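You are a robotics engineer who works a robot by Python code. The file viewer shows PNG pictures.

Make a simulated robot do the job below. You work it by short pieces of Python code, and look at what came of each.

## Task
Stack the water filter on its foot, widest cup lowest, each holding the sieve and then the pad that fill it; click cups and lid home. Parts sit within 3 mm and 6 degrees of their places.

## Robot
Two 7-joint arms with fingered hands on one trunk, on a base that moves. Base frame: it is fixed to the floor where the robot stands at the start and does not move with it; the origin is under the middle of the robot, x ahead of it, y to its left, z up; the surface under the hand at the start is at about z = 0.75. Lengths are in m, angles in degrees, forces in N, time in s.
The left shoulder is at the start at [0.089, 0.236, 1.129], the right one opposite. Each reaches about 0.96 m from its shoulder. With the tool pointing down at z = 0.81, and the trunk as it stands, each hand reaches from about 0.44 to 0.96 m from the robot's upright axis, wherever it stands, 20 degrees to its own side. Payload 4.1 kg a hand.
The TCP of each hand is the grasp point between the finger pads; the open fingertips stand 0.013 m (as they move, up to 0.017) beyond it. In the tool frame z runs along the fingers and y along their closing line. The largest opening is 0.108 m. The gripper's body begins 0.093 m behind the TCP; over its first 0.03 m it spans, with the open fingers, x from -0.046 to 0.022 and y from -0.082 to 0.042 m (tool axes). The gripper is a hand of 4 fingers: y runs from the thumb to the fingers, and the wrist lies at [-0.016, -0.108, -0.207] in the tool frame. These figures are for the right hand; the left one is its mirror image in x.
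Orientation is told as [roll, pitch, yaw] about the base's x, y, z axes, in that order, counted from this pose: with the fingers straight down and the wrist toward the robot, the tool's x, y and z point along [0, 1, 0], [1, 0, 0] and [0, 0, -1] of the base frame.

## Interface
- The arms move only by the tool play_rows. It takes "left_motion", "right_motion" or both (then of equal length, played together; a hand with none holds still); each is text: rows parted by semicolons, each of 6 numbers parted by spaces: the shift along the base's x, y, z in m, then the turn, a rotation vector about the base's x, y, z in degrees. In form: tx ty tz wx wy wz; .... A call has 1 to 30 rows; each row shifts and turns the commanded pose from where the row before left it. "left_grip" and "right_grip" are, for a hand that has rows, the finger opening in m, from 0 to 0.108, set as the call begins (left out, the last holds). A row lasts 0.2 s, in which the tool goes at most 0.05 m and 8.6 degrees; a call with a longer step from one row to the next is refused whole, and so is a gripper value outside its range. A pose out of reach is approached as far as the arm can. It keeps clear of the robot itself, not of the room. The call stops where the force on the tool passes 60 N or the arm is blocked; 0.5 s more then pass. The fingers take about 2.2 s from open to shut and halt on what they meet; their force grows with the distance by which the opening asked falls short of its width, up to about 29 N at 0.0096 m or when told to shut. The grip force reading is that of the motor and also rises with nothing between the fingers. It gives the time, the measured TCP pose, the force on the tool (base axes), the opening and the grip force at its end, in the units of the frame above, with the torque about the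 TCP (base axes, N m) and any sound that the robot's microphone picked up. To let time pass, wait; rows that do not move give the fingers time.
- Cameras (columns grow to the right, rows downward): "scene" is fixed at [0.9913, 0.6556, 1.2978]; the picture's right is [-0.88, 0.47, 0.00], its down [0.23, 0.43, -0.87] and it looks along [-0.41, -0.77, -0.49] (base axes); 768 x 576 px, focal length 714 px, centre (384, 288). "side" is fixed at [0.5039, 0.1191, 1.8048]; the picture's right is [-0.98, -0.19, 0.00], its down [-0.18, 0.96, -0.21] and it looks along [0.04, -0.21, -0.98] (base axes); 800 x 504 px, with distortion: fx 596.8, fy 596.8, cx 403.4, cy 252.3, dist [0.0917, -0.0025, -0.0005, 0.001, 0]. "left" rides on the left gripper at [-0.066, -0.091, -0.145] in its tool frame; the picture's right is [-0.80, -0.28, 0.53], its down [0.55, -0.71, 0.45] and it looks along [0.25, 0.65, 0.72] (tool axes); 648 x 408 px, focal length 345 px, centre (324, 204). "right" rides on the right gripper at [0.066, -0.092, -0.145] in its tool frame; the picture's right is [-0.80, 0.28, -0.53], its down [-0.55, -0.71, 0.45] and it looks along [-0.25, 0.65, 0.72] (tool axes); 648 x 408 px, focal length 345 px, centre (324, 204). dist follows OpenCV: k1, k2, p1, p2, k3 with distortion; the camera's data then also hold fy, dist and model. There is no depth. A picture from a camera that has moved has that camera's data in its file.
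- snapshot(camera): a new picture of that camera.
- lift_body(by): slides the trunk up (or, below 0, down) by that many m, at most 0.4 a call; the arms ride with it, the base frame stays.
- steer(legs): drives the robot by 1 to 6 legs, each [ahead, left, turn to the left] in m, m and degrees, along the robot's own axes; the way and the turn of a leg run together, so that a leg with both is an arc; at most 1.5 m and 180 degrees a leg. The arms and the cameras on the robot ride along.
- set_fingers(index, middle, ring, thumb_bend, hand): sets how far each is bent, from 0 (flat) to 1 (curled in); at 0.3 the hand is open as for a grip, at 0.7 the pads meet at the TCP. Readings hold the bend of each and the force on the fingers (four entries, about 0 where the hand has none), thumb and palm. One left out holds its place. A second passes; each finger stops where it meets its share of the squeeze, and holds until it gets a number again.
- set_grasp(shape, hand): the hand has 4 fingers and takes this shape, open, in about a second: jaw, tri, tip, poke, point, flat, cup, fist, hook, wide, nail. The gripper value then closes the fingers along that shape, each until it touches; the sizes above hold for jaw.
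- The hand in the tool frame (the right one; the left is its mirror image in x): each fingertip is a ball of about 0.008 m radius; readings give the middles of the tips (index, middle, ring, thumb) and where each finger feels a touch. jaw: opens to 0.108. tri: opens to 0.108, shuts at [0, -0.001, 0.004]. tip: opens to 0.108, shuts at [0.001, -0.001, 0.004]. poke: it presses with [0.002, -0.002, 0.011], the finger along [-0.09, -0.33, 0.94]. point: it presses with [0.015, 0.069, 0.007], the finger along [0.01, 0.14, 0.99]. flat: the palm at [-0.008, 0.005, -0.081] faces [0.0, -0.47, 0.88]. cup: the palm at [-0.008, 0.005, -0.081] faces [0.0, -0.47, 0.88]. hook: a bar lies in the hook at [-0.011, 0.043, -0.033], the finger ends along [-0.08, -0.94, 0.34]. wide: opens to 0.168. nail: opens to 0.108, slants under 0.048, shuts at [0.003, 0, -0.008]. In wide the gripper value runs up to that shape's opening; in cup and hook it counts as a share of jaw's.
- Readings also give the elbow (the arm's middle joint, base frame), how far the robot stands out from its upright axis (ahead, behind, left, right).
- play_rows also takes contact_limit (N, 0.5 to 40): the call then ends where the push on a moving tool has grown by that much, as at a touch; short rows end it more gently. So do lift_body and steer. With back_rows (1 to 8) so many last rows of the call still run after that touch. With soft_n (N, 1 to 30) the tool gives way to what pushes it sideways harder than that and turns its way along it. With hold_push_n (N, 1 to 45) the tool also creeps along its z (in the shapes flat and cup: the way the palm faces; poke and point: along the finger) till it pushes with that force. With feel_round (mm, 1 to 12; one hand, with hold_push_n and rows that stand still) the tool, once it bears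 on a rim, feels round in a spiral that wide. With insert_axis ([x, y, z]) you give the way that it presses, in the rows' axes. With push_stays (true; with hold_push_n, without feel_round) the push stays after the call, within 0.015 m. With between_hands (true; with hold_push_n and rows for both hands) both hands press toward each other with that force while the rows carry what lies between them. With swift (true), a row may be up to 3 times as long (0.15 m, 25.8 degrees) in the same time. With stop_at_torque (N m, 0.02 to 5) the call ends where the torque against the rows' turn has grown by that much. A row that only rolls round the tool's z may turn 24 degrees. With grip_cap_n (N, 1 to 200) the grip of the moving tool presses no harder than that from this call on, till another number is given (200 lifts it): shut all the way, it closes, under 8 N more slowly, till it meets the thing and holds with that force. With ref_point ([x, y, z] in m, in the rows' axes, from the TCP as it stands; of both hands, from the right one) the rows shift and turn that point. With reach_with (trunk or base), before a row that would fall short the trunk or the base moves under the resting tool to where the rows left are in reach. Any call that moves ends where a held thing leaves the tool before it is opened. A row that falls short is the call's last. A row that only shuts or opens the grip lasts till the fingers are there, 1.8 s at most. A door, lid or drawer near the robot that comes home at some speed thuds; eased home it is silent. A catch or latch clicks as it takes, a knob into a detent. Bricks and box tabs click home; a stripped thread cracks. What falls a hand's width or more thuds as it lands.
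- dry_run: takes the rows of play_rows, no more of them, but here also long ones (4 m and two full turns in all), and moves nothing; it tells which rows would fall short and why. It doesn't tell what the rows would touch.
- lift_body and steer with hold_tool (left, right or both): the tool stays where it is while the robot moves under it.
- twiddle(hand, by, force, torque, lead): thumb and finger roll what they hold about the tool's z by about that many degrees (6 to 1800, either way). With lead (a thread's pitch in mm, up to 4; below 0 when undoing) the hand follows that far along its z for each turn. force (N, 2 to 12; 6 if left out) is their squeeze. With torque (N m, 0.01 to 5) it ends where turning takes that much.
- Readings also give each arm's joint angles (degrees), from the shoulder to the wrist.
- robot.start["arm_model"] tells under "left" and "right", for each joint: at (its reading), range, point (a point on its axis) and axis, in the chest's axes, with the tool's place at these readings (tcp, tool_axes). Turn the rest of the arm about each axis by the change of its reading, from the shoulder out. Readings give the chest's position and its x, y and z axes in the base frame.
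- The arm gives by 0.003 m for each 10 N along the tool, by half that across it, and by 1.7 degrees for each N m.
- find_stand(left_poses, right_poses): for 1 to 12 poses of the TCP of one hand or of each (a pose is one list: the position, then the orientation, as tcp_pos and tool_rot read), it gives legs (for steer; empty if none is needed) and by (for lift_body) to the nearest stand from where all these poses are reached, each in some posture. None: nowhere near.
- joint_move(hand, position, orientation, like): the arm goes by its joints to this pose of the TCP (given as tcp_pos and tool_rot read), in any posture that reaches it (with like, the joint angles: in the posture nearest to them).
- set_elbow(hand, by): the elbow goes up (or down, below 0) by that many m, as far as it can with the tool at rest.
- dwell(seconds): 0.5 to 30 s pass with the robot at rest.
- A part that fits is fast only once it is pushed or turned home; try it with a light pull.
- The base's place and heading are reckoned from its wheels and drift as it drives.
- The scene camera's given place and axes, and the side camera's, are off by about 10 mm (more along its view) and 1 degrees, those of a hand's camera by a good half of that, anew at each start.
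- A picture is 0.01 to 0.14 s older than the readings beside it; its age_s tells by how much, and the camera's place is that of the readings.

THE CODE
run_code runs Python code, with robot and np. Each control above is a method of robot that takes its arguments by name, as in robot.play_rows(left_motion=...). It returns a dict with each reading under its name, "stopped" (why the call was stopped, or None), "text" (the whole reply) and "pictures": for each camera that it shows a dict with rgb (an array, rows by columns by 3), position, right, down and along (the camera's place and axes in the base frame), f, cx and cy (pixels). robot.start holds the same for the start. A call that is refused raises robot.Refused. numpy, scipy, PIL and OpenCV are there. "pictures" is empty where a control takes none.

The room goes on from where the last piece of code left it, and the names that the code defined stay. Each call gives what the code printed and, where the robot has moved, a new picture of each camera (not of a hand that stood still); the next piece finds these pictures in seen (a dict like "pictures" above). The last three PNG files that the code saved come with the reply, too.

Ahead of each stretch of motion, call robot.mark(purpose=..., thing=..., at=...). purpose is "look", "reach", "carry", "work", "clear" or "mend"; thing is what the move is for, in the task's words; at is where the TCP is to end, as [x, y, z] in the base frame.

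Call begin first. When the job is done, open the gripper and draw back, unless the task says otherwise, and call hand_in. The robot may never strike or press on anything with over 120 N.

Request:
begin()

```text
The code runs in /workdir/runs/start0.
time: 0.0
left_tcp_pos: [0.6286, 0.245, 1.0636]
left_tool_rot: [-0.1, 0.1, 0.0]
left_force: [0.6, -0.1, -0.5]
left_moment: [0.02, 0.01, 0.01]
left_finger_gap: 0.1075
left_finger_force: 0.1
left_shape: jaw
left_bend: [0.3, 0.3, 0.3, 0.3]
left_finger forces: [0.0, 0.0, 0.1, 0.0, 0.0, 0.0]
left_fingertips: [[-0.009, 0.0611, 0.0033], [0.0098, 0.062, 0.0033], [0.0275, 0.062, 0.0], [0.007, -0.0607, 0.0021]]
left_joint angles: [60.8, 58.6, -30.6, 123.4, 60.9, -102.9, 61.5]
left_elbow: [0.3622, 0.505, 1.0824]
right_tcp_pos: [0.5151, -0.2223, 1.0064]
right_tool_rot: [0.0, 0.1, 0.0]
right_force: [-0.1, 0.7, 0.0]
right_moment: [-0.01, -0.01, 0.02]
right_finger_gap: 0.1074
right_finger_force: 0.1
right_shape: jaw
right_bend: [0.3, 0.3, 0.3, 0.3]
right_finger forces: [0.1, 0.0, 0.0, 0.0, 0.0, 0.0]
right_fingertips: [[0.0092, 0.0611, 0.0039], [-0.01, 0.0618, 0.0041], [-0.0274, 0.0623, 0.0003], [-0.007, -0.0611, 0.0014]]
right_joint angles: [62.0, 71.1, -34.0, 126.4, -111.3, 94.0, -117.7]
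right_elbow: [0.3112, -0.5473, 1.1292]
trunk travel left (down, up): [-0.625, 0.315]
robot x, y, heading: [0.0021, -0.0007, -0.3]
stands out: [0.71, 0.289, 0.582, 0.624]
chest position: [0.0042, -0.0002, 1.119]
chest axes: [[1.0, 0.0, -0.0039], [0.0, 1.0, 0.0001], [0.0039, -0.0001, 1.0]]
at 0 s; pictures: scene, right, left, side
```

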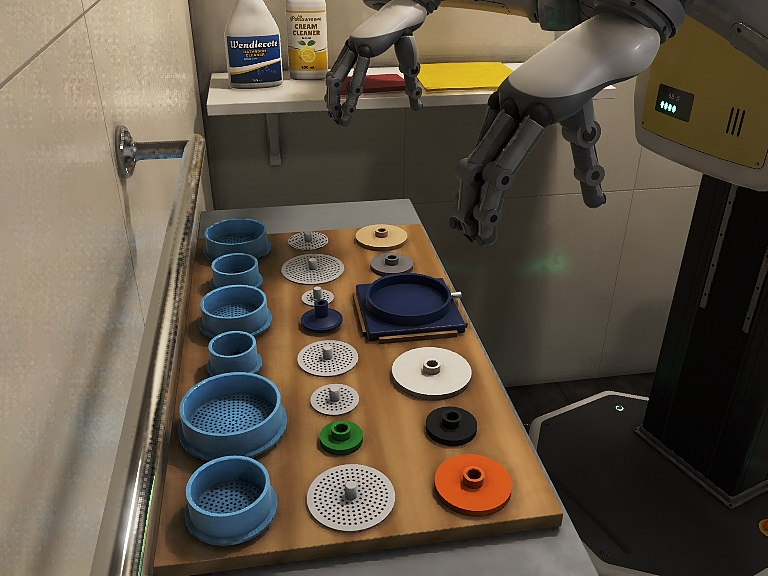

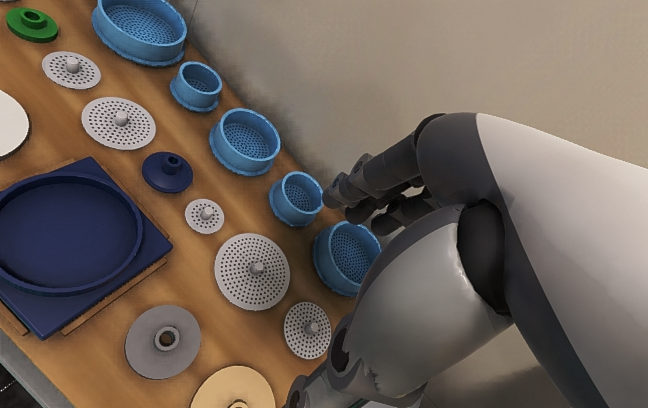

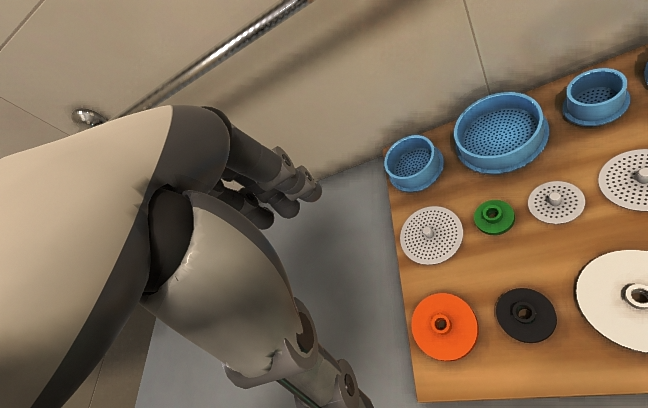

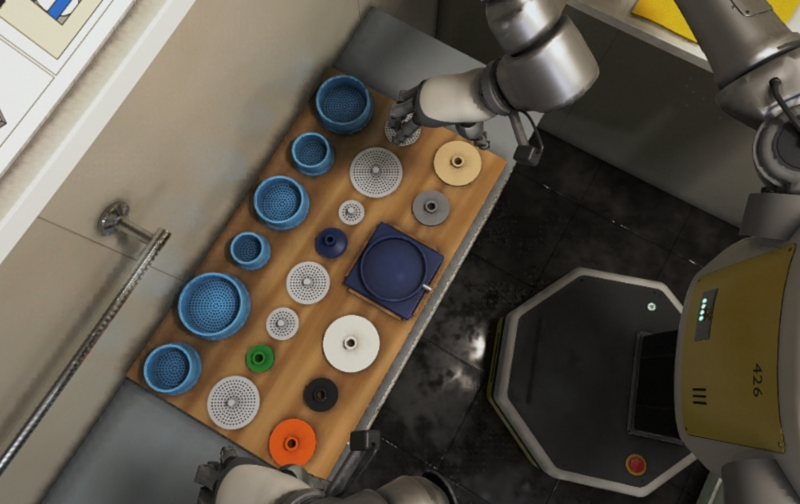

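```python
import cv2, json
from PIL import Image
S=robot.start
print(S.keys())
for k,p in S['pictures'].items():
    print(k,{a:(b if a!='rgb' else b.shape) for a,b in p.items()})
    Image.fromarray(p['rgb']).save(f'start_{k}_raw.png')
print(S['arm_model'])
print(S['text'])
def up(img,box,s,name):
    x0,y0,x1,y1=box
    im=Image.fromarray(img[y0:y1,x0:x1]).resize((int((x1-x0)*s),int((y1-y0)*s)),Image.BICUBIC)
    im.save(name)
up(S['pictures']['scene']['rgb'],(150,190,600,576),3,'a.png')
up(S['pictures']['side']['rgb'],(110,50,530,490),3,'b.png')
```

```text
dict_keys(['stopped', 'text', 'time', 'left_tcp_pos', 'left_tool_rot', 'left_force', 'left_moment', 'left_finger_gap', 'left_finger_force', 'left_shape', 'left_bend', 'left_finger forces', 'left_fingertips', 'left_joint angles', 'left_elbow', 'right_tcp_pos', 'right_tool_rot', 'right_force', 'right_moment', 'right_finger_gap', 'right_finger_force', 'right_shape', 'right_bend', 'right_finger forces', 'right_fingertips', 'right_joint angles', 'right_elbow', 'trunk travel left (down, up)', 'robot x, y, heading', 'stands out', 'chest position', 'chest axes', 'pictures', 'arm_model'])
scene {'position': array([0.9913, 0.6556, 1.2978]), 'right': array([-0.8821,  0.471 ,  0.    ]), 'down': array([ 0.2321,  0.4346, -0.8702]), 'along': array([-0.4099, -0.7676, -0.4927]), 'f': 714.1, 'cx': 384.0, 'cy': 288.0, 'age_s': 0.051, 'rgb': (576, 768, 3)}
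right {'position': array([ 0.4237, -0.1566,  1.152 ]), 'right': array([ 0.2845, -0.7978,  0.5317]), 'down': array([-0.7061, -0.5495, -0.4466]), 'along': array([ 0.6484, -0.2484, -0.7197]), 'f': 344.7, 'cx': 324.0, 'cy': 204.0, 'age_s': 0.047, 'rgb': (408, 648, 3)}
left {'position': array([0.5377, 0.1792, 1.2085]), 'right': array([-0.2813, -0.7989, -0.5316]), 'down': array([-0.7083,  0.5466, -0.4466]), 'along': array([ 0.6473,  0.251 , -0.7197]), 'f': 344.7, 'cx': 324.0, 'cy': 204.0, 'age_s': 0.042, 'rgb': (408, 648, 3)}
side {'position': array([0.5039, 0.1191, 1.8048]), 'right': array([-0.9819, -0.1892,  0.    ]), 'down': array([-0.185 ,  0.9603, -0.2089]), 'along': array([ 0.0395, -0.2051, -0.9779]), 'f': 596.8, 'cx': 403.4, 'cy': 252.3, 'fy': 596.8, 'dist': array([ 0.0917, -0.0025, -0.0005,  0.001 ,  0.    ]), 'model': 'radial', 'age_s': 0.025, 'rgb': (504, 800, 3)}
{'left': {'at': [60.75, 58.59, -30.57, 123.37, 60.93, -102.92, 61.51], 'range': [[-66.0, 170.0], [-23.0, 147.0], [-147.0, 147.0], [2.0, 144.0], [-164.0, 164.0], [-115.0, 115.0], [-172.0, 172.0]], 'point': [[0.0656, 0.1658, 0.0005], [0.0845, 0.2361, 0.0112], [0.1598, 0.3211, -0.0062], [0.3578, 0.5025, -0.0328], [0.4122, 0.4223, 0.0196], [0.5104, 0.2612, 0.1577], [0.5437, 0.2612, 0.1139]], 'axis': [[0.0012, -0.9554, -0.2954], [0.4853, -0.2577, 0.8355], [-0.655, -0.7401, 0.1522], [0.2518, -0.4037, -0.8795], [-0.2346, 0.8563, -0.4602], [-0.6982, -0.4778, -0.5331], [-0.6068, -0.0001, 0.7949]], 'slides': [False, False, False, False, False, False, False], 'tcp': [0.6199, 0.245, -0.0486], 'tool_axes': [[-0.0009, 1.0, -0.0005], [1.0, 0.0009, 0.0062], [0.0062, -0.0005, -1.0]]}, 'right': {'at': [62.0, 71.14, -34.0, 126.36, -111.29, 94.03, -117.73], 'range': [[-66.0, 170.0], [-23.0, 147.0], [-147.0, 147.0], [2.0, 144.0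], [-164.0, 164.0], [-115.0, 115.0], [-172.0, 172.0]], 'point': [[0.0656, -0.1655, 0.0006], [0.0847, -0.2357, 0.0117], [0.1444, -0.3338, 0.0091], [0.3085, -0.5479, 0.0156], [0.3708, -0.4675, 0.0582], [0.398, -0.239, 0.099], [0.4314, -0.239, 0.0553]], 'axis': [[-0.0012, -0.9553, 0.2957], [-0.4662, -0.261, -0.8453], [0.5197, -0.8541, -0.0229], [-0.3329, -0.2271, 0.9152], [0.3255, 0.8832, 0.3375], [-0.7037, 0.4647, -0.5375], [0.6071, 0.0003, -0.7946]], 'slides': [False, False, False, False, False, False, False], 'tcp': [0.5076, -0.2227, -0.1073], 'tool_axes': [[-0.0008, 1.0, -0.0002], [1.0, 0.0008, 0.0067], [0.0067, -0.0002, -1.0]]}}
time: 0.0
left_tcp_pos: [0.6286, 0.245, 1.0636]
left_tool_rot: [-0.1, 0.1, 0.0]
left_force: [0.6, -0.1, -0.5]
left_moment: [0.02, 0.01, 0.01]
left_finger_gap: 0.1075
left_finger_force: 0.1
left_shape: jaw
left_bend: [0.3, 0.3, 0.3, 0.3]
left_finger forces: [0.0, 0.0, 0.1, 0.0, 0.0, 0.0]
left_fingertips: [[-0.009, 0.0611, 0.0033], [0.0098, 0.062, 0.0033], [0.0275, 0.062, 0.0], [0.007, -0.0607, 0.0021]]
left_joint angles: [60.8, 58.6, -30.6, 123.4, 60.9, -102.9, 61.5]
left_elbow: [0.3622, 0.505, 1.0824]
right_tcp_pos: [0.5151, -0.2223, 1.0064]
right_tool_rot: [0.0, 0.1, 0.0]
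right_force: [-0.1, 0.7, 0.0]
right_moment: [-0.01, -0.01, 0.02]
right_finger_gap: 0.1074
right_finger_force: 0.1
right_shape: jaw
right_bend: [0.3, 0.3, 0.3, 0.3]
right_finger forces: [0.1, 0.0, 0.0, 0.0, 0.0, 0.0]
right_fingertips: [[0.0092, 0.0611, 0.0039], [-0.01, 0.0618, 0.0041], [-0.0274, 0.0623, 0.0003], [-0.007, -0.0611, 0.0014]]
right_joint angles: [62.0, 71.1, -34.0, 126.4, -111.3, 94.0, -117.7]
right_elbow: [0.3112, -0.5473, 1.1292]
trunk travel left (down, up): [-0.625, 0.315]
robot x, y, heading: [0.0021, -0.0007, -0.3]
stands out: [0.71, 0.289, 0.582, 0.624]
chest position: [0.0042, -0.0002, 1.119]
chest axes: [[1.0, 0.0, -0.0039], [0.0, 1.0, 0.0001], [0.0039, -0.0001, 1.0]]
at 0 s; pictures: start_side_raw.png, a.png, b.png
```

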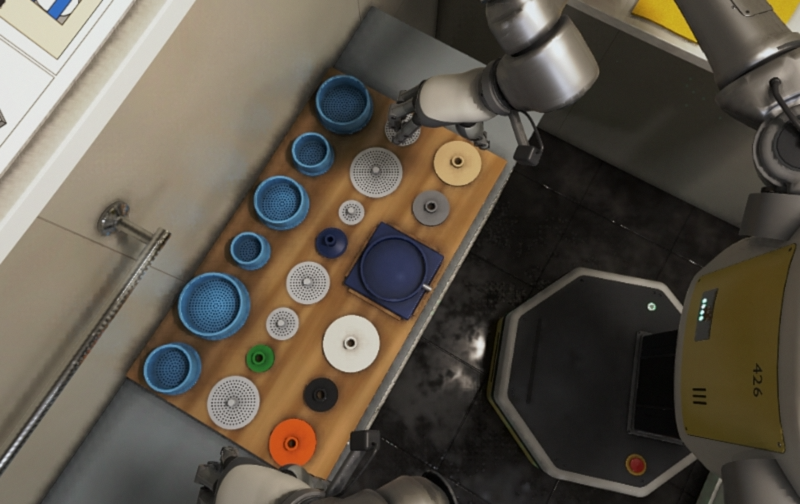

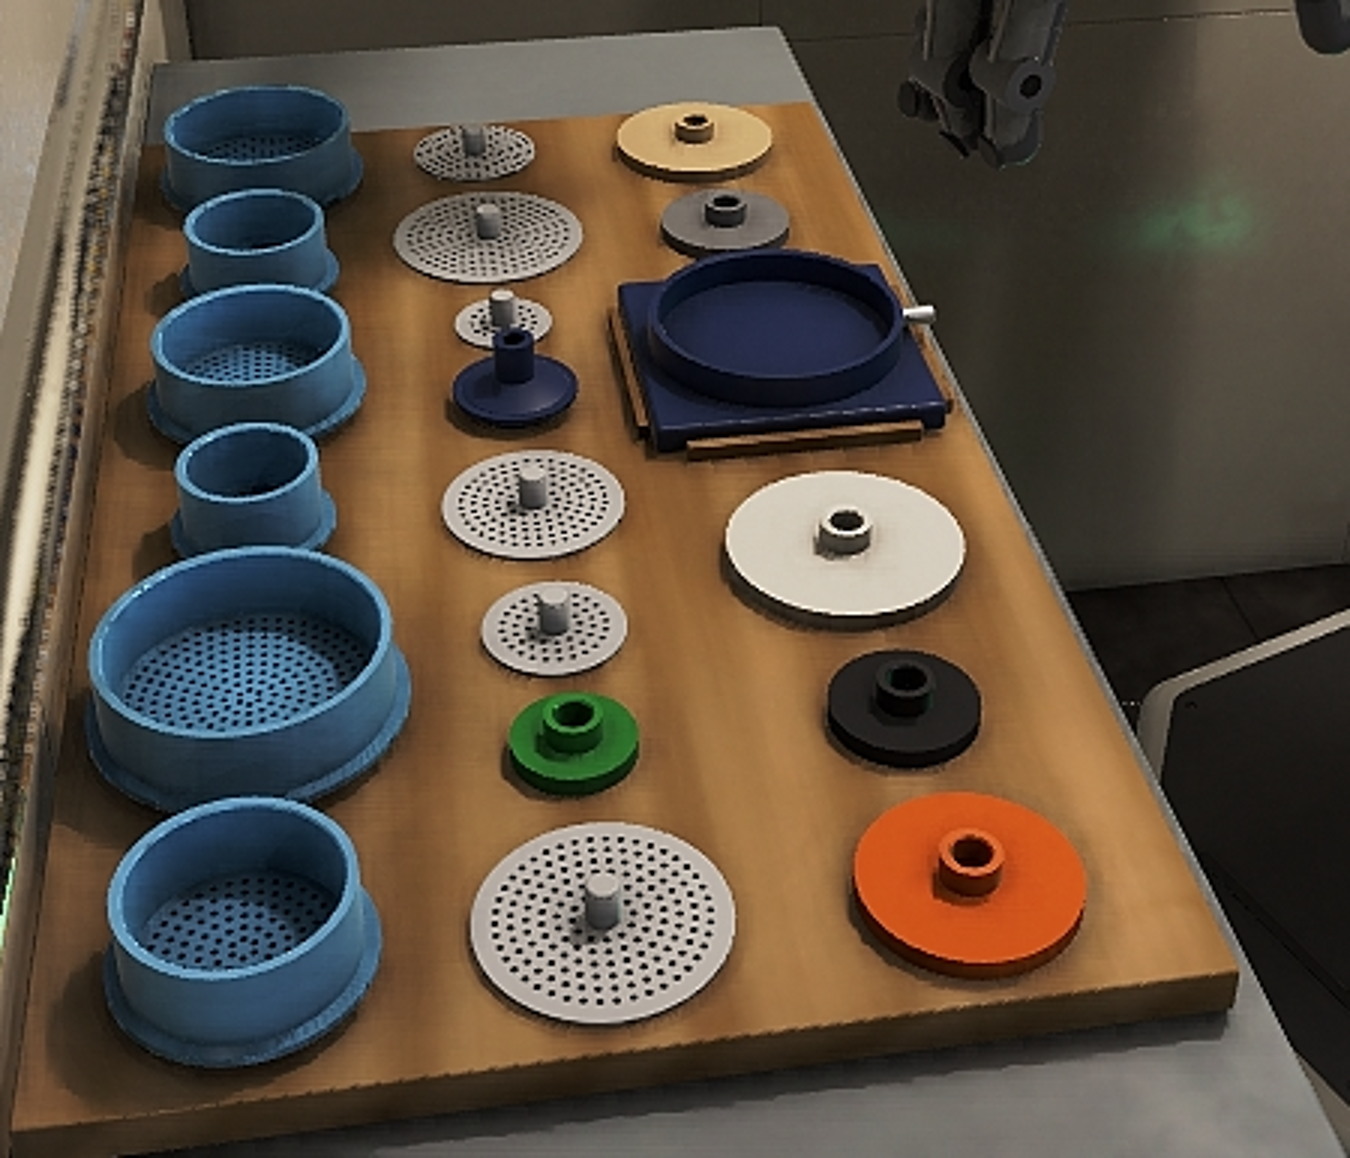

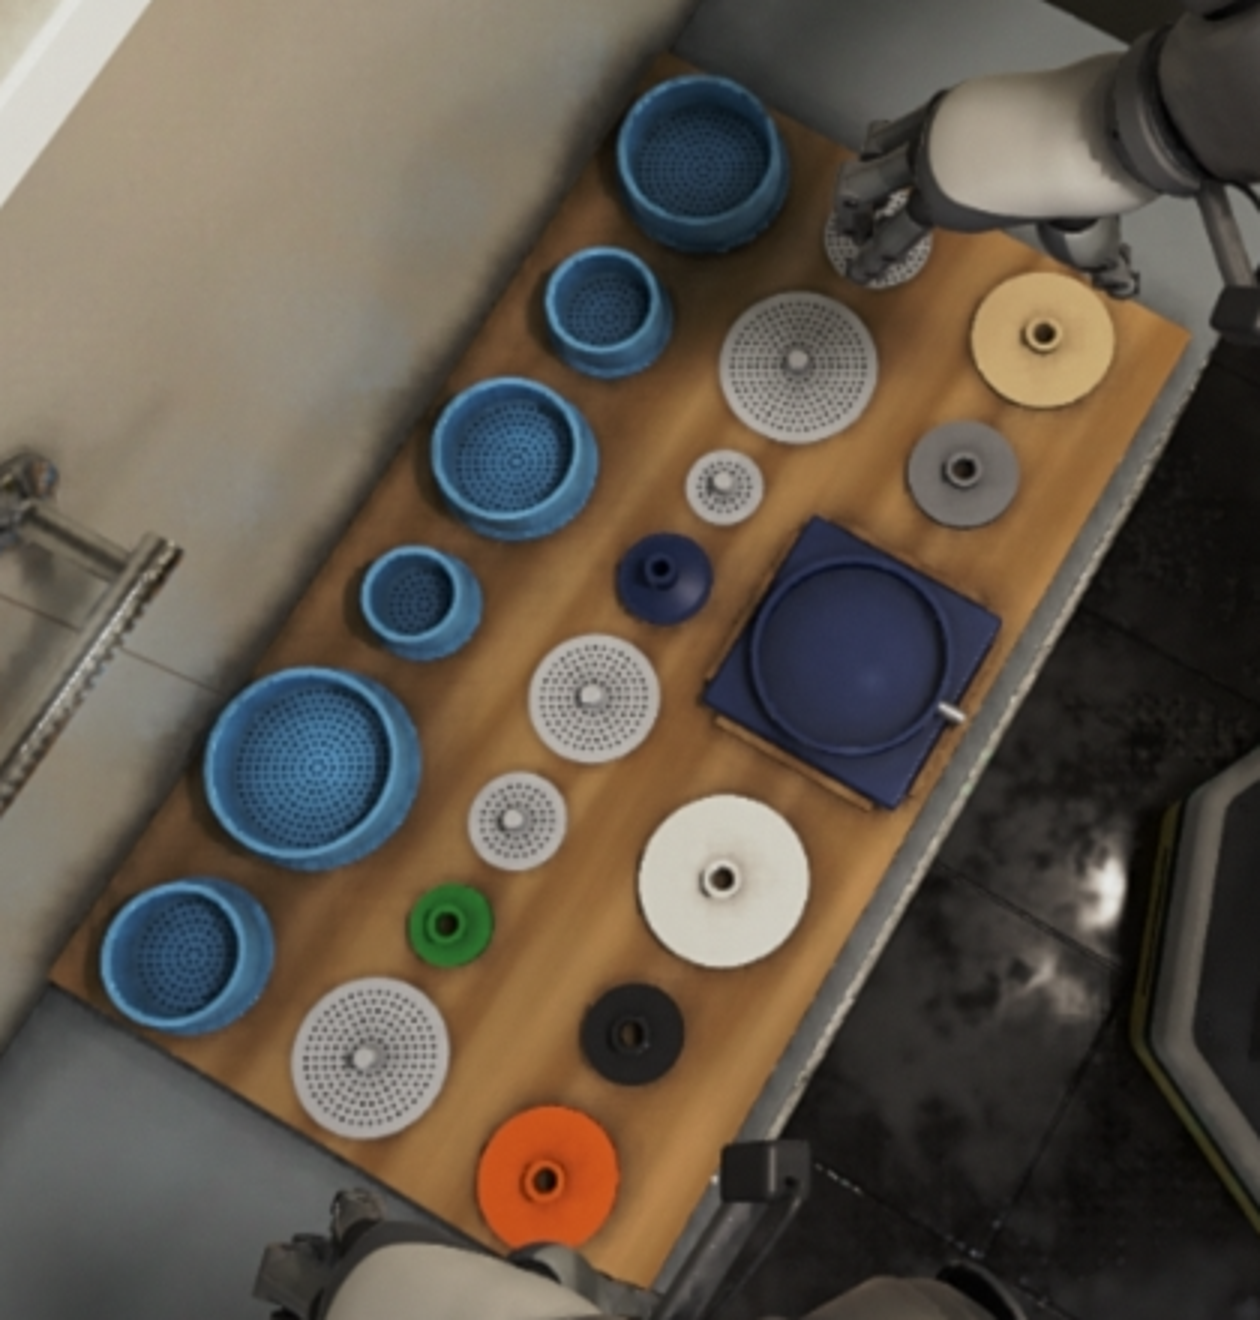

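```python
def grab(cam,n=6):
    ims=[]
    for i in range(n):
        r=robot.snapshot(camera=cam)
        p=r['pictures'][cam]
        ims.append(p['rgb'].astype(np.float32))
    p=dict(p); p['rgb']=np.clip(np.mean(ims,0)+.5,0,255).astype(np.uint8); p['sd']=float(np.std(ims,0).mean())
    return p
P0={c:grab(c) for c in ['scene','side','left','right']}
for c in P0: print(c,P0[c]['sd'],P0[c]['position'])
up(P0['scene']['rgb'],(170,350,310,556),6,'a.png')
up(P0['right']['rgb'],(0,0,400,408),3.2,'b.png')
up(P0['left']['rgb'],(370,40,648,408),4,'c.png')
print(robot.snapshot(camera='side')['text'])
```

```text
scene 0.659133791923523 [0.9913 0.6556 1.2978]
side 0.6630756258964539 [0.5039 0.1191 1.8048]
left 4.79347038269043 [0.5377 0.1792 1.2085]
right 3.395909309387207 [ 0.4237 -0.1566  1.152 ]
taken
at 0 s; pictures: a.png, b.png, c.png
```

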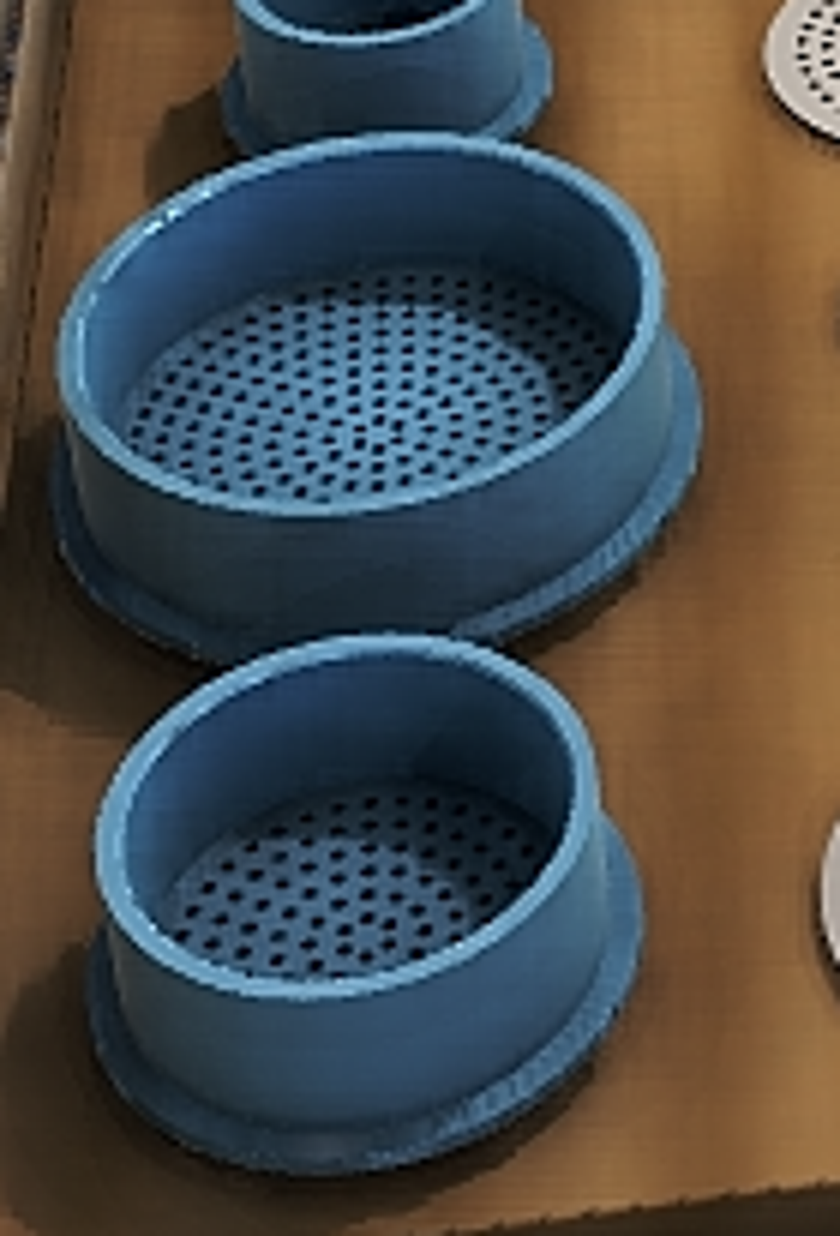

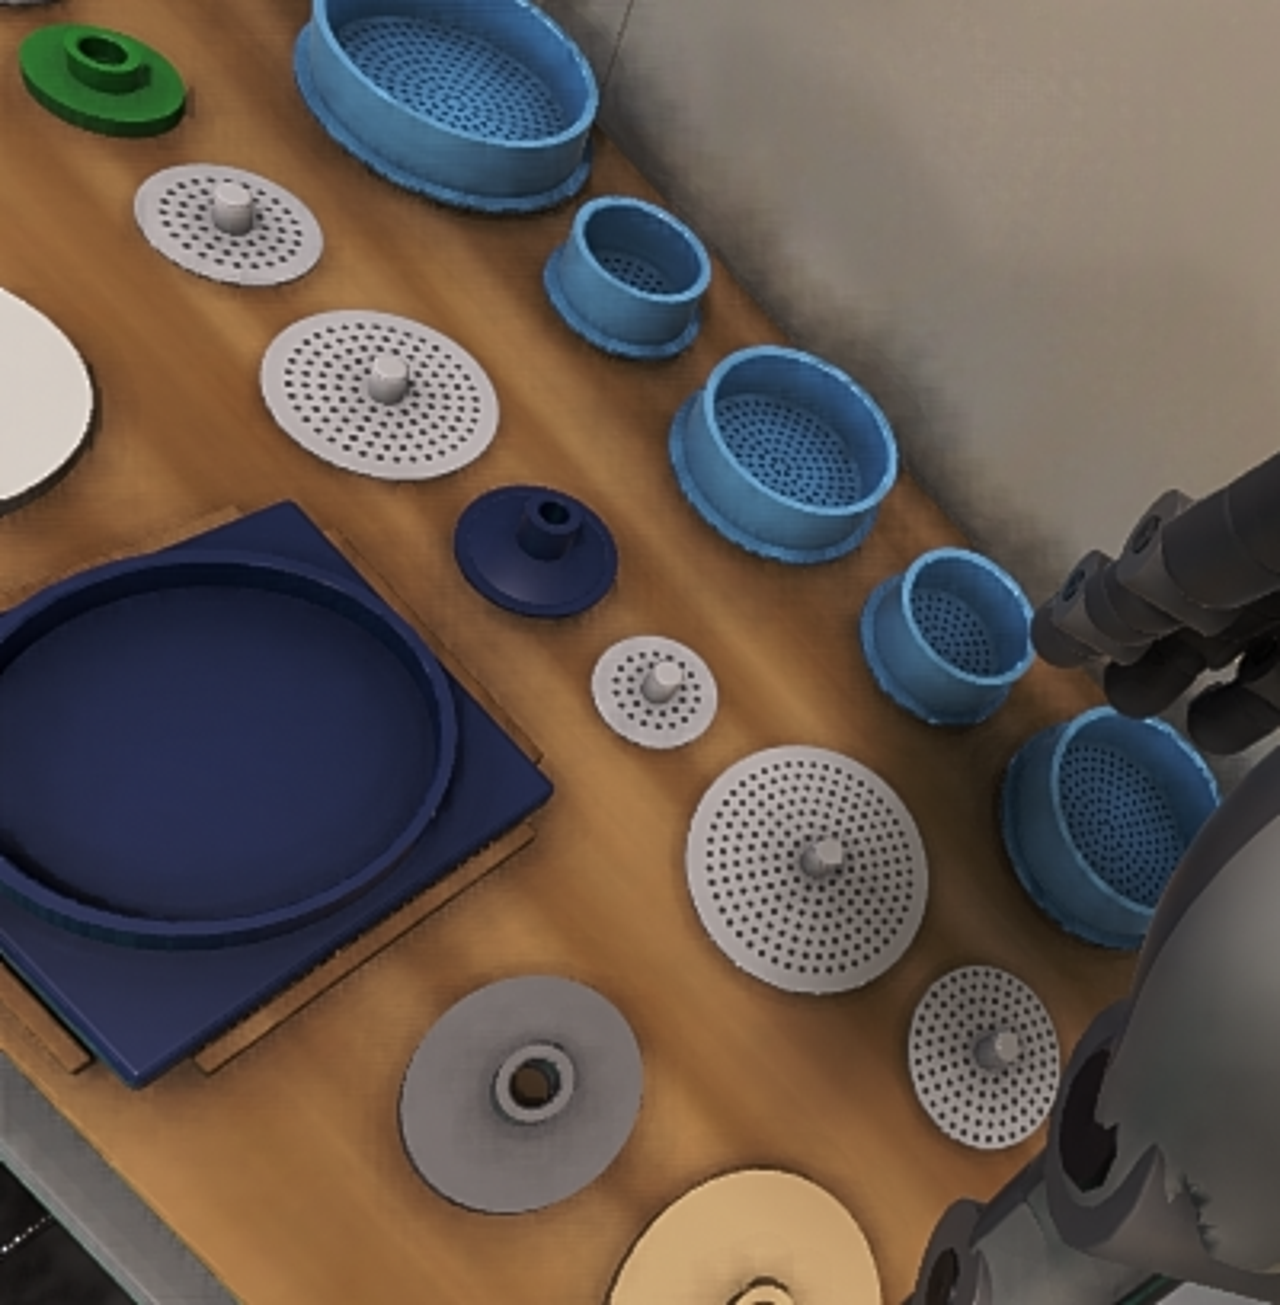

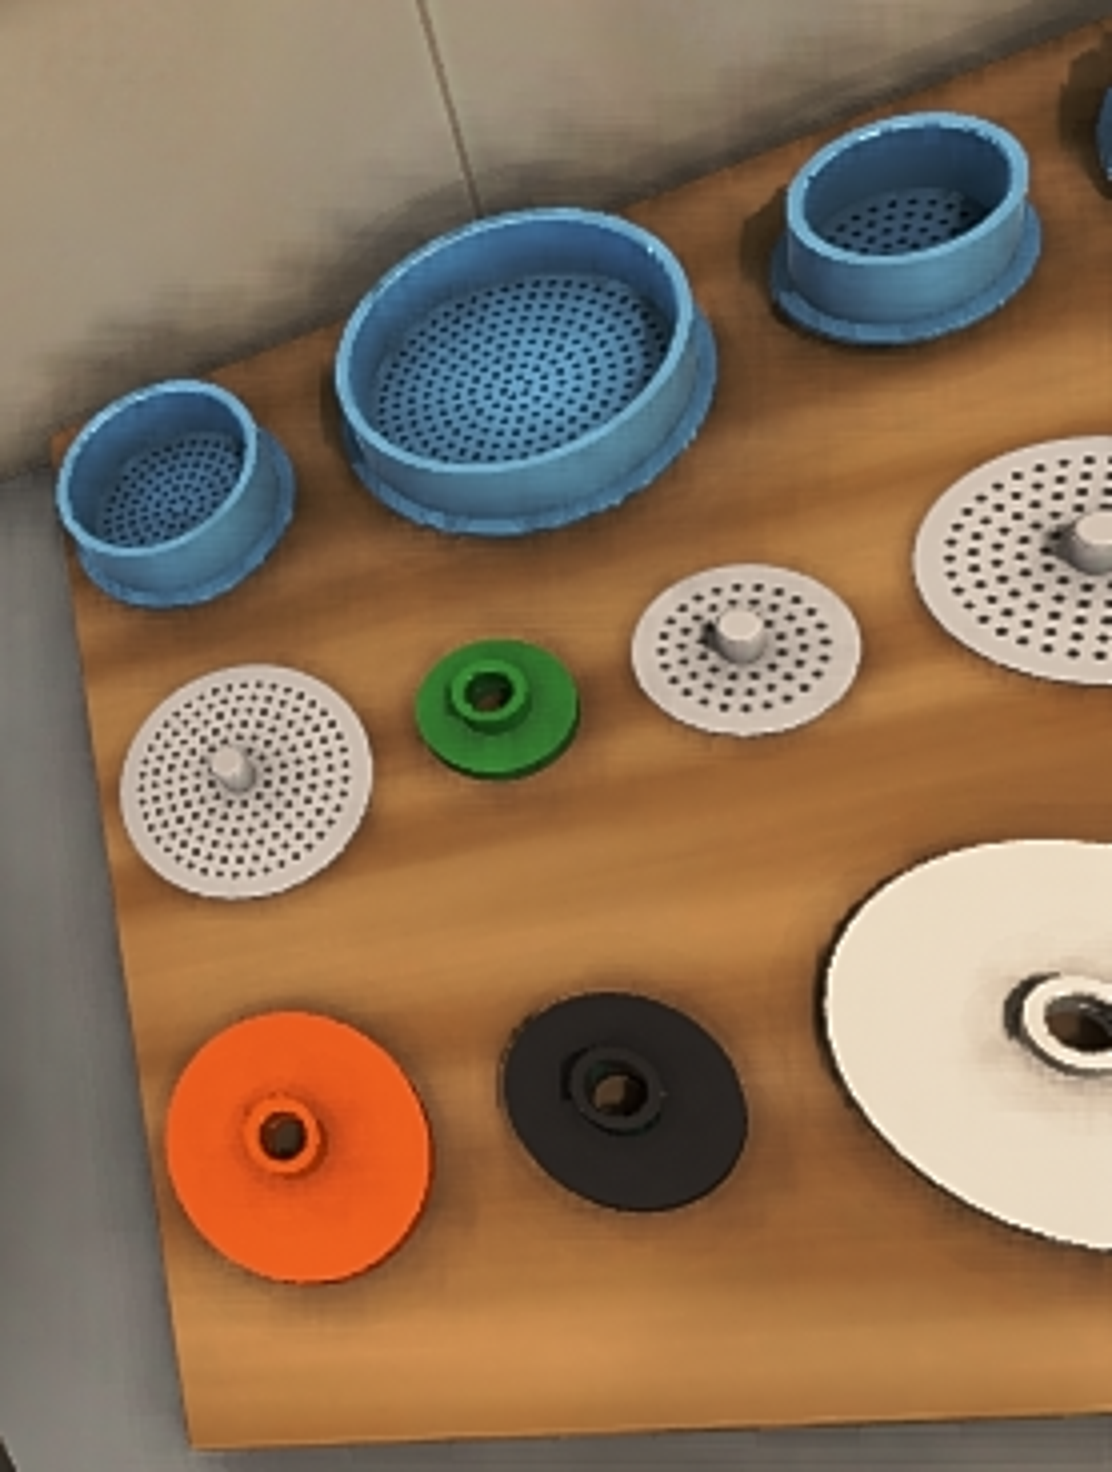

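```python
from scipy.spatial.transform import Rotation as Rot
from scipy.optimize import least_squares
from scipy import ndimage as ndi
def camR(p):
    R=np.array([p['right'],p['down'],p['along']],float)
    u,s,vt=np.linalg.svd(R); return u@vt
class Cam:
    def __init__(s,p,d=None):
        s.p=p; s.R=camR(p); s.t=np.array(p['position'],float); s.f=p['f']; s.c=np.array([p['cx'],p['cy']],float)
        s.dist=np.array(p['dist']) if 'dist' in p and p['dist'] is not None else None
        if d is not None:
            s.t=s.t+s.R.T@np.array(d[:3]); s.R=Rot.from_rotvec(d[3:6]).as_matrix()@s.R
    def proj(s,X):
        X=np.atleast_2d(X); q=(X-s.t)@s.R.T; x=q[:,0]/q[:,2]; y=q[:,1]/q[:,2]
        if s.dist is not None:
            k1,k2,p1,p2,k3=s.dist; r2=x*x+y*y; g=1+k1*r2+k2*r2**2+k3*r2**3
            x,y=x*g+2*p1*x*y+p2*(r2+2*x*x), y*g+p1*(r2+2*y*y)+2*p2*x*y
        return np.c_[x,y]*s.f+s.c-0.5
    def ray(s,uv):
        uv=np.atleast_2d(uv).astype(float); n=(uv+0.5-s.c)/s.f
        if s.dist is not None:
            n=cv2.undistortPoints(n.reshape(-1,1,2),np.eye(3),s.dist).reshape(-1,2)
        d=np.c_[n,np.ones(len(n))]@s.R
        return d/np.linalg.norm(d,axis=1)[:,None]
    def onz(s,uv,z):
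        d=s.ray(uv); return s.t+d*((z-s.t[2])/d[:,2])[:,None]
def tri(obs):
    A=np.zeros((3,3));b=np.zeros(3)
    for c,uv in obs:
        d=c.ray(uv)[0]; M=np.eye(3)-np.outer(d,d); A+=M; b+=M@c.t
    X=np.linalg.solve(A,b); return X,[np.round(c.proj(X)[0]-uv,1) for c,uv in obs]
def un(b,off,s): return np.array(off)+(np.array(b)+.5)/s-.5
side_b=dict(CA=(698,155),CB=(601,300),CC=(506,448),CD=(409,592),CE=(299,764),CF=(171,952),SA=(878,238),SB=(798,367),SC=(724,487),SD=(594,698),SE=(517,821),SF=(370,1058),tan=(1042,339),grey=(963,473),white=(723,880),black=(632,1033),orange=(547,1180),green=(451,924),lid=(664,578),foot=(848,655))
scene_b=dict(CA=(257,126),CB=(254,222),CC=(250,333),CD=(247,461),CE=(241,640),CF=(234,888),SA=(474,152),SB=(487,237),SC=(503,321),SD=(533,503),SE=(554,628),SF=(603,922),tan=(695,138),grey=(725,219),white=(845,543),black=(904,701),orange=(970,874),green=(574,737),lid=(515,388),foot=(775,314))
right_b=dict(CB=(967,616),CC=(801,428),CD=(642,250),SA=(984,1057),SB=(807,869),SC=(654,691),SD=(379,394),SE=(229,224),grey=(522,1093),green=(102,74),lid=(536,549))
left_b=dict(CF=(158,468),CE=(516,341),CD=(907,188),SF=(246,781),SE=(746,649),green=(497,702),orange=(298,1146),black=(625,1099))
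C0={k:Cam(P0[k]) for k in P0}
obs={}
for k in side_b:
    o={'side':un(side_b[k],(110,50),3),'scene':un(scene_b[k],(150,190),3)}
    if k in right_b:o['right']=un(right_b[k],(0,0),3.2)
    if k in left_b:o['left']=un(left_b[k],(370,40),4)
    obs[k]=o
    X,e=tri([(C0[c],uv) for c,uv in o.items()])
    print(k,np.round(X,4),e)
```

```text
CA [ 0.71   -0.3396  0.8221] [array([-4.7, -4.1]), array([6.7, 2. ])]
CB [ 0.7414 -0.2447  0.8099] [array([-0.3, -3.1]), array([8.5, 6.7]), array([ 6.2, -5.5])]
CC [ 0.7753 -0.1446  0.8104] [array([-0.6, -2.5]), array([9.3, 6.7]), array([ 6.8, -4.8])]
CD [ 0.8075 -0.0502  0.8096] [array([ 0.4, -1.6]), array([9.7, 6.9]), array([ 7.3, -4.1]), array([-0.4, -1.2])]
CE [0.8447 0.0528 0.8102] [array([-0.5, -3.8]), array([8.8, 4.6]), array([-3.1, -4. ])]
CF [0.8845 0.1661 0.8095] [array([-0.7, -2.1]), array([8.3, 4.6]), array([-0.8, -3.7])]
SA [ 0.5908 -0.3299  0.7785] [array([ 0.4, -4.2]), array([8.5, 5. ]), array([ 5.9, -8.3])]
SB [ 0.6221 -0.2389  0.7762] [array([ 0.6, -3.4]), array([9.1, 5.4]), array([ 7.8, -7.8])]
SC [ 0.6503 -0.1559  0.7779] [array([ 0.5, -3.2]), array([9.1, 5.3]), array([ 7.6, -6.6])]
SD [ 0.6976 -0.0159  0.7763] [array([ 0.7, -2.2]), array([10.4,  5.2]), array([10.1, -5.2])]
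SE [0.7242 0.062  0.7758] [array([ 1. , -1.9]), array([11.,  5.]), array([10.2, -3.8]), array([-0.4, -0.9])]
SF [0.7753 0.2019 0.7756] [array([-0.4, -3.1]), array([9. , 3.6]), array([-1.4, -4. ])]
tan [ 0.488  -0.2762  0.7937] [array([-3.5, -3.5]), array([5.3, 1.1])]
grey [ 0.5109 -0.1899  0.7854] [array([ 1.3, -3.5]), array([8.8, 3.3]), array([ 10.1, -11.4])]
white [0.6072 0.0724 0.7881] [array([-2.7, -3.1]), array([5.7, 1. ])]
black [0.6351 0.1626 0.7841] [array([-0.1, -2.9]), array([7.9, 2. ]), array([-2.3, -5.4])]
orange [0.6624 0.2449 0.7832] [array([ 0.4, -3.4]), array([8.6, 2.4]), array([-2.2, -5.1])]
green [0.7459 0.1254 0.7804] [array([ 0.8, -1.6]), array([11.4,  4.6]), array([11.3, -3. ]), array([-0.2, -0.2])]
lid [ 0.6724 -0.0929  0.7824] [array([ 0.6, -2.6]), array([9.1, 5.1]), array([ 8.4, -5.9])]
foot [ 0.5622 -0.0625  0.8125] [array([-2.9, -3.1]), array([5.3, 1. ])]
at 0 s; pictures: none, as the robot has not moved
```

```python
names=list(obs); cams=['scene','side','left','right']
sig={'scene':[.008,.008,.014]+[np.radians(.8)]*3,'side':[.008,.008,.014]+[np.radians(.8)]*3,'left':[.004,.004,.007]+[np.radians(.45)]*3,'right':[.004,.004,.007]+[np.radians(.45)]*3}
def lev(k): return 0 if k[0]=='C' else 1 if k[0]=='S' else 3 if k=='lid' else 4 if k=='foot' else 2
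def res(v):
    D=v[:24].reshape(4,6); Z=v[24:29]; XY=v[29:].reshape(-1,2)
    CC={c:Cam(P0[c],D[i]) for i,c in enumerate(cams)}
    r=[(D[i]/sig[c]) for i,c in enumerate(cams)]
    for j,k in enumerate(names):
        X=np.r_[XY[j],Z[lev(k)]]
        for c,uv in obs[k].items(): r.append((CC[c].proj(X)[0]-uv)/0.7)
    return np.concatenate(r)
v0=np.r_[np.zeros(24),[.81,.776,.783,.783,.80],np.concatenate([tri([(C0[c],uv) for c,uv in obs[k].items()])[0][:2] for k in names])]
s=least_squares(res,v0,loss='soft_l1',x_scale=0.01); v=s.x
D={c:v[:24].reshape(4,6)[i] for i,c in enumerate(cams)}
for c in cams: print(c,np.round(D[c][:3]*1e3,1),np.round(np.degrees(D[c][3:]),2))
print(v[24:29], np.sqrt(np.mean(res(v)[24:]**2))*.7)
XY={k:v[29:].reshape(-1,2)[j] for j,k in enumerate(names)}
Z=v[24:29]
diam_b=dict(CA=162,CB=113,CC=148,CD=97,CE=190,CF=141,SA=107,SB=158,SC=77,SD=132,SE=98,SF=158,tan=143,grey=112,white=170,black=103,orange=142,green=86,lid=96,foot=203)
C1={c:Cam(P0[c],D[c]) for c in cams}
RR={}
for k in names:
    uv=obs[k]['side']; a=C1['side'].onz([uv+[diam_b[k]/6,0],uv-[diam_b[k]/6,0]],Z[lev(k)])
    RR[k]=np.linalg.norm(a[0]-a[1])/2
    print(k,np.round(XY[k],4),round(RR[k]*2000,1))
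```

```text
scene [5.4 0.8 3. ] [ 0.61 -0.56  0.45]
side [ 2.3  1.5 -4.4] [-0.24 -0.13  0.23]
left [ 0.   1.  -0.5] [-0.02  0.05 -0.36]
right [ 2.1 -1.3  7.2] [-0.19 -0.23 -0.26]
[0.80480777 0.77066901 0.77611602 0.77661919 0.79837109] 0.38103368855061476
CA [ 0.7023 -0.3464] 97.5
CB [ 0.7379 -0.2445] 66.7
CC [ 0.7723 -0.1448] 85.5
CD [ 0.8052 -0.0502] 54.7
CE [0.8406 0.0554] 104.0
CF [0.8799 0.169 ] 74.5
SA [ 0.588  -0.3308] 66.2
SB [ 0.6189 -0.2384] 96.3
SC [ 0.648 -0.156] 46.2
SD [ 0.6953 -0.0152] 76.9
SE [0.7227 0.0628] 56.0
SF [0.7709 0.2051] 86.7
tan [ 0.4765 -0.2823] 86.8
grey [ 0.508  -0.1904] 67.1
white [0.5984 0.0736] 96.7
black [0.6299 0.1655] 57.2
orange [0.6575 0.2483] 77.0
green [0.7446 0.1266] 48.0
lid [ 0.6699 -0.0926] 56.6
foot [ 0.5526 -0.0638] 116.5
at 0 s; pictures: none, as the robot has not moved
```

```python
def circ(x,y,z,r,th): return np.c_[x+r*np.cos(th),y+r*np.sin(th),np.full(len(th),z)]
def prep(p):
    if 'lin' not in p:
        p['lin']=np.stack([ndi.gaussian_filter(p['rgb'][...,i].astype(np.float32),0.5) for i in range(3)],-1)
    return p['lin']
def samp(img,uv):
    sh=uv.shape[:-1]; u=uv.reshape(-1,2)
    return np.stack([ndi.map_coordinates(img[...,i],[u[:,1],u[:,0]],order=1,mode='nearest') for i in range(3)],-1).reshape(sh+(3,))
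def edges(cam,c,th,w=2.0,ming=6,mask=None):
    img=prep(cam.p); H,W=img.shape[:2]
    uv=cam.proj(circ(*c,th)); t=cam.proj(circ(*c,th+.01))-uv; t/=np.linalg.norm(t,axis=1)[:,None]
    n=np.c_[t[:,1],-t[:,0]]; cen=cam.proj(np.array(c[:3]))[0]
    n*=np.sign(((uv-cen)*n).sum(1))[:,None]
    ss=np.arange(-w-.5,w+.51,.125)
    pr=sum(samp(img,uv[:,None]+n[:,None]*ss[None,:,None]+t[:,None]*o) for o in(-.6,0,.6))/3
    g=np.linalg.norm(pr[:,8:]-pr[:,:-8],axis=2); s2=ss[4:-4]
    g=ndi.gaussian_filter1d(g,1.5,axis=1,mode='nearest')
    gw=g*np.exp(-.5*(s2/(w*.9))**2)
    pk=np.zeros_like(g,bool); pk[:,1:-1]=(g[:,1:-1]>=g[:,:-2])&(g[:,1:-1]>=g[:,2:])
    gw=gw*pk; i=gw.argmax(1); gm=g[np.arange(len(th)),i]
    ok=(gw.max(1)>0)&(gm>ming)&(uv[:,0]>3)&(uv[:,0]<W-4)&(uv[:,1]>3)&(uv[:,1]<H-4)
    if mask is not None:
        ui=np.clip(np.round(uv).astype(int),0,[W-1,H-1]); ok&=~mask[ui[:,1],ui[:,0]]
    e=uv+n*s2[i][:,None]
    return th[ok],e[ok],n[ok]
def draw(cam,circs,box,s,name,pts=None,cols=None):
    x0,y0,x1,y1=box
    im=cv2.resize(cam.p['rgb'][y0:y1,x0:x1],None,fx=s,fy=s,interpolation=cv2.INTER_CUBIC).copy()
    th=np.linspace(0,2*np.pi,61)[:-1]
    for j,c in enumerate(circs):
        uv=(cam.proj(circ(*c,th))-[x0,y0]+.5)*s-.5
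        for u in uv:
            if abs(u).max()<1e4: cv2.circle(im,(int(round(u[0])),int(round(u[1]))),1,(255,0,0) if cols is None else cols[j],-1)
    if pts is not None:
        for u in (np.array(pts)-[x0,y0]+.5)*s-.5: cv2.circle(im,(int(round(u[0])),int(round(u[1]))),2,(0,255,0),-1)
    if name: Image.fromarray(im).save(name)
    return im
cups=['CE','CA','CC','CF','CB','CD']; sieves=['SB','SF','SD','SA','SE','SC']; pads=['white','tan','orange','grey','black','green']
G=dict(zc=.8048,zs=.7707,zp=.776,zl=.7766,zf=.7984,wall=.003,r_lid=.028,r_foot=.0583,fwall=.003,rc0=.0525,dc=.005,rs0=.048,ds=.005,rp0=.0483,dp=.005)
for k in names: G['x'+k],G['y'+k]=XY[k]
def circles(G):
    o={}
    for i,k in enumerate(cups):
        o[k+'o']=(G['x'+k],G['y'+k],G['zc'],G['rc0']-i*G['dc']); o[k+'i']=(G['x'+k],G['y'+k],G['zc'],G['rc0']-i*G['dc']-G['wall'])
    for i,k in enumerate(sieves): o[k]=(G['x'+k],G['y'+k],G['zs'],G['rs0']-i*G['ds'])
    for i,k in enumerate(pads): o[k]=(G['x'+k],G['y'+k],G['zp'],G['rp0']-i*G['dp'])
    o['lid']=(G['xlid'],G['ylid'],G['zl'],G['r_lid'])
    o['footo']=(G['xfoot'],G['yfoot'],G['zf'],G['r_foot']); o['footi']=(G['xfoot'],G['yfoot'],G['zf'],G['r_foot']-G['fwall'])
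    return o
draw(C1['scene'],list(circles(G).values()),(150,190,600,576),3,'a.png')
draw(C1['right'],list(circles(G).values()),(0,0,400,408),3.2,'b.png');
```

```text
at 0 s; pictures: a.png, b.png
```

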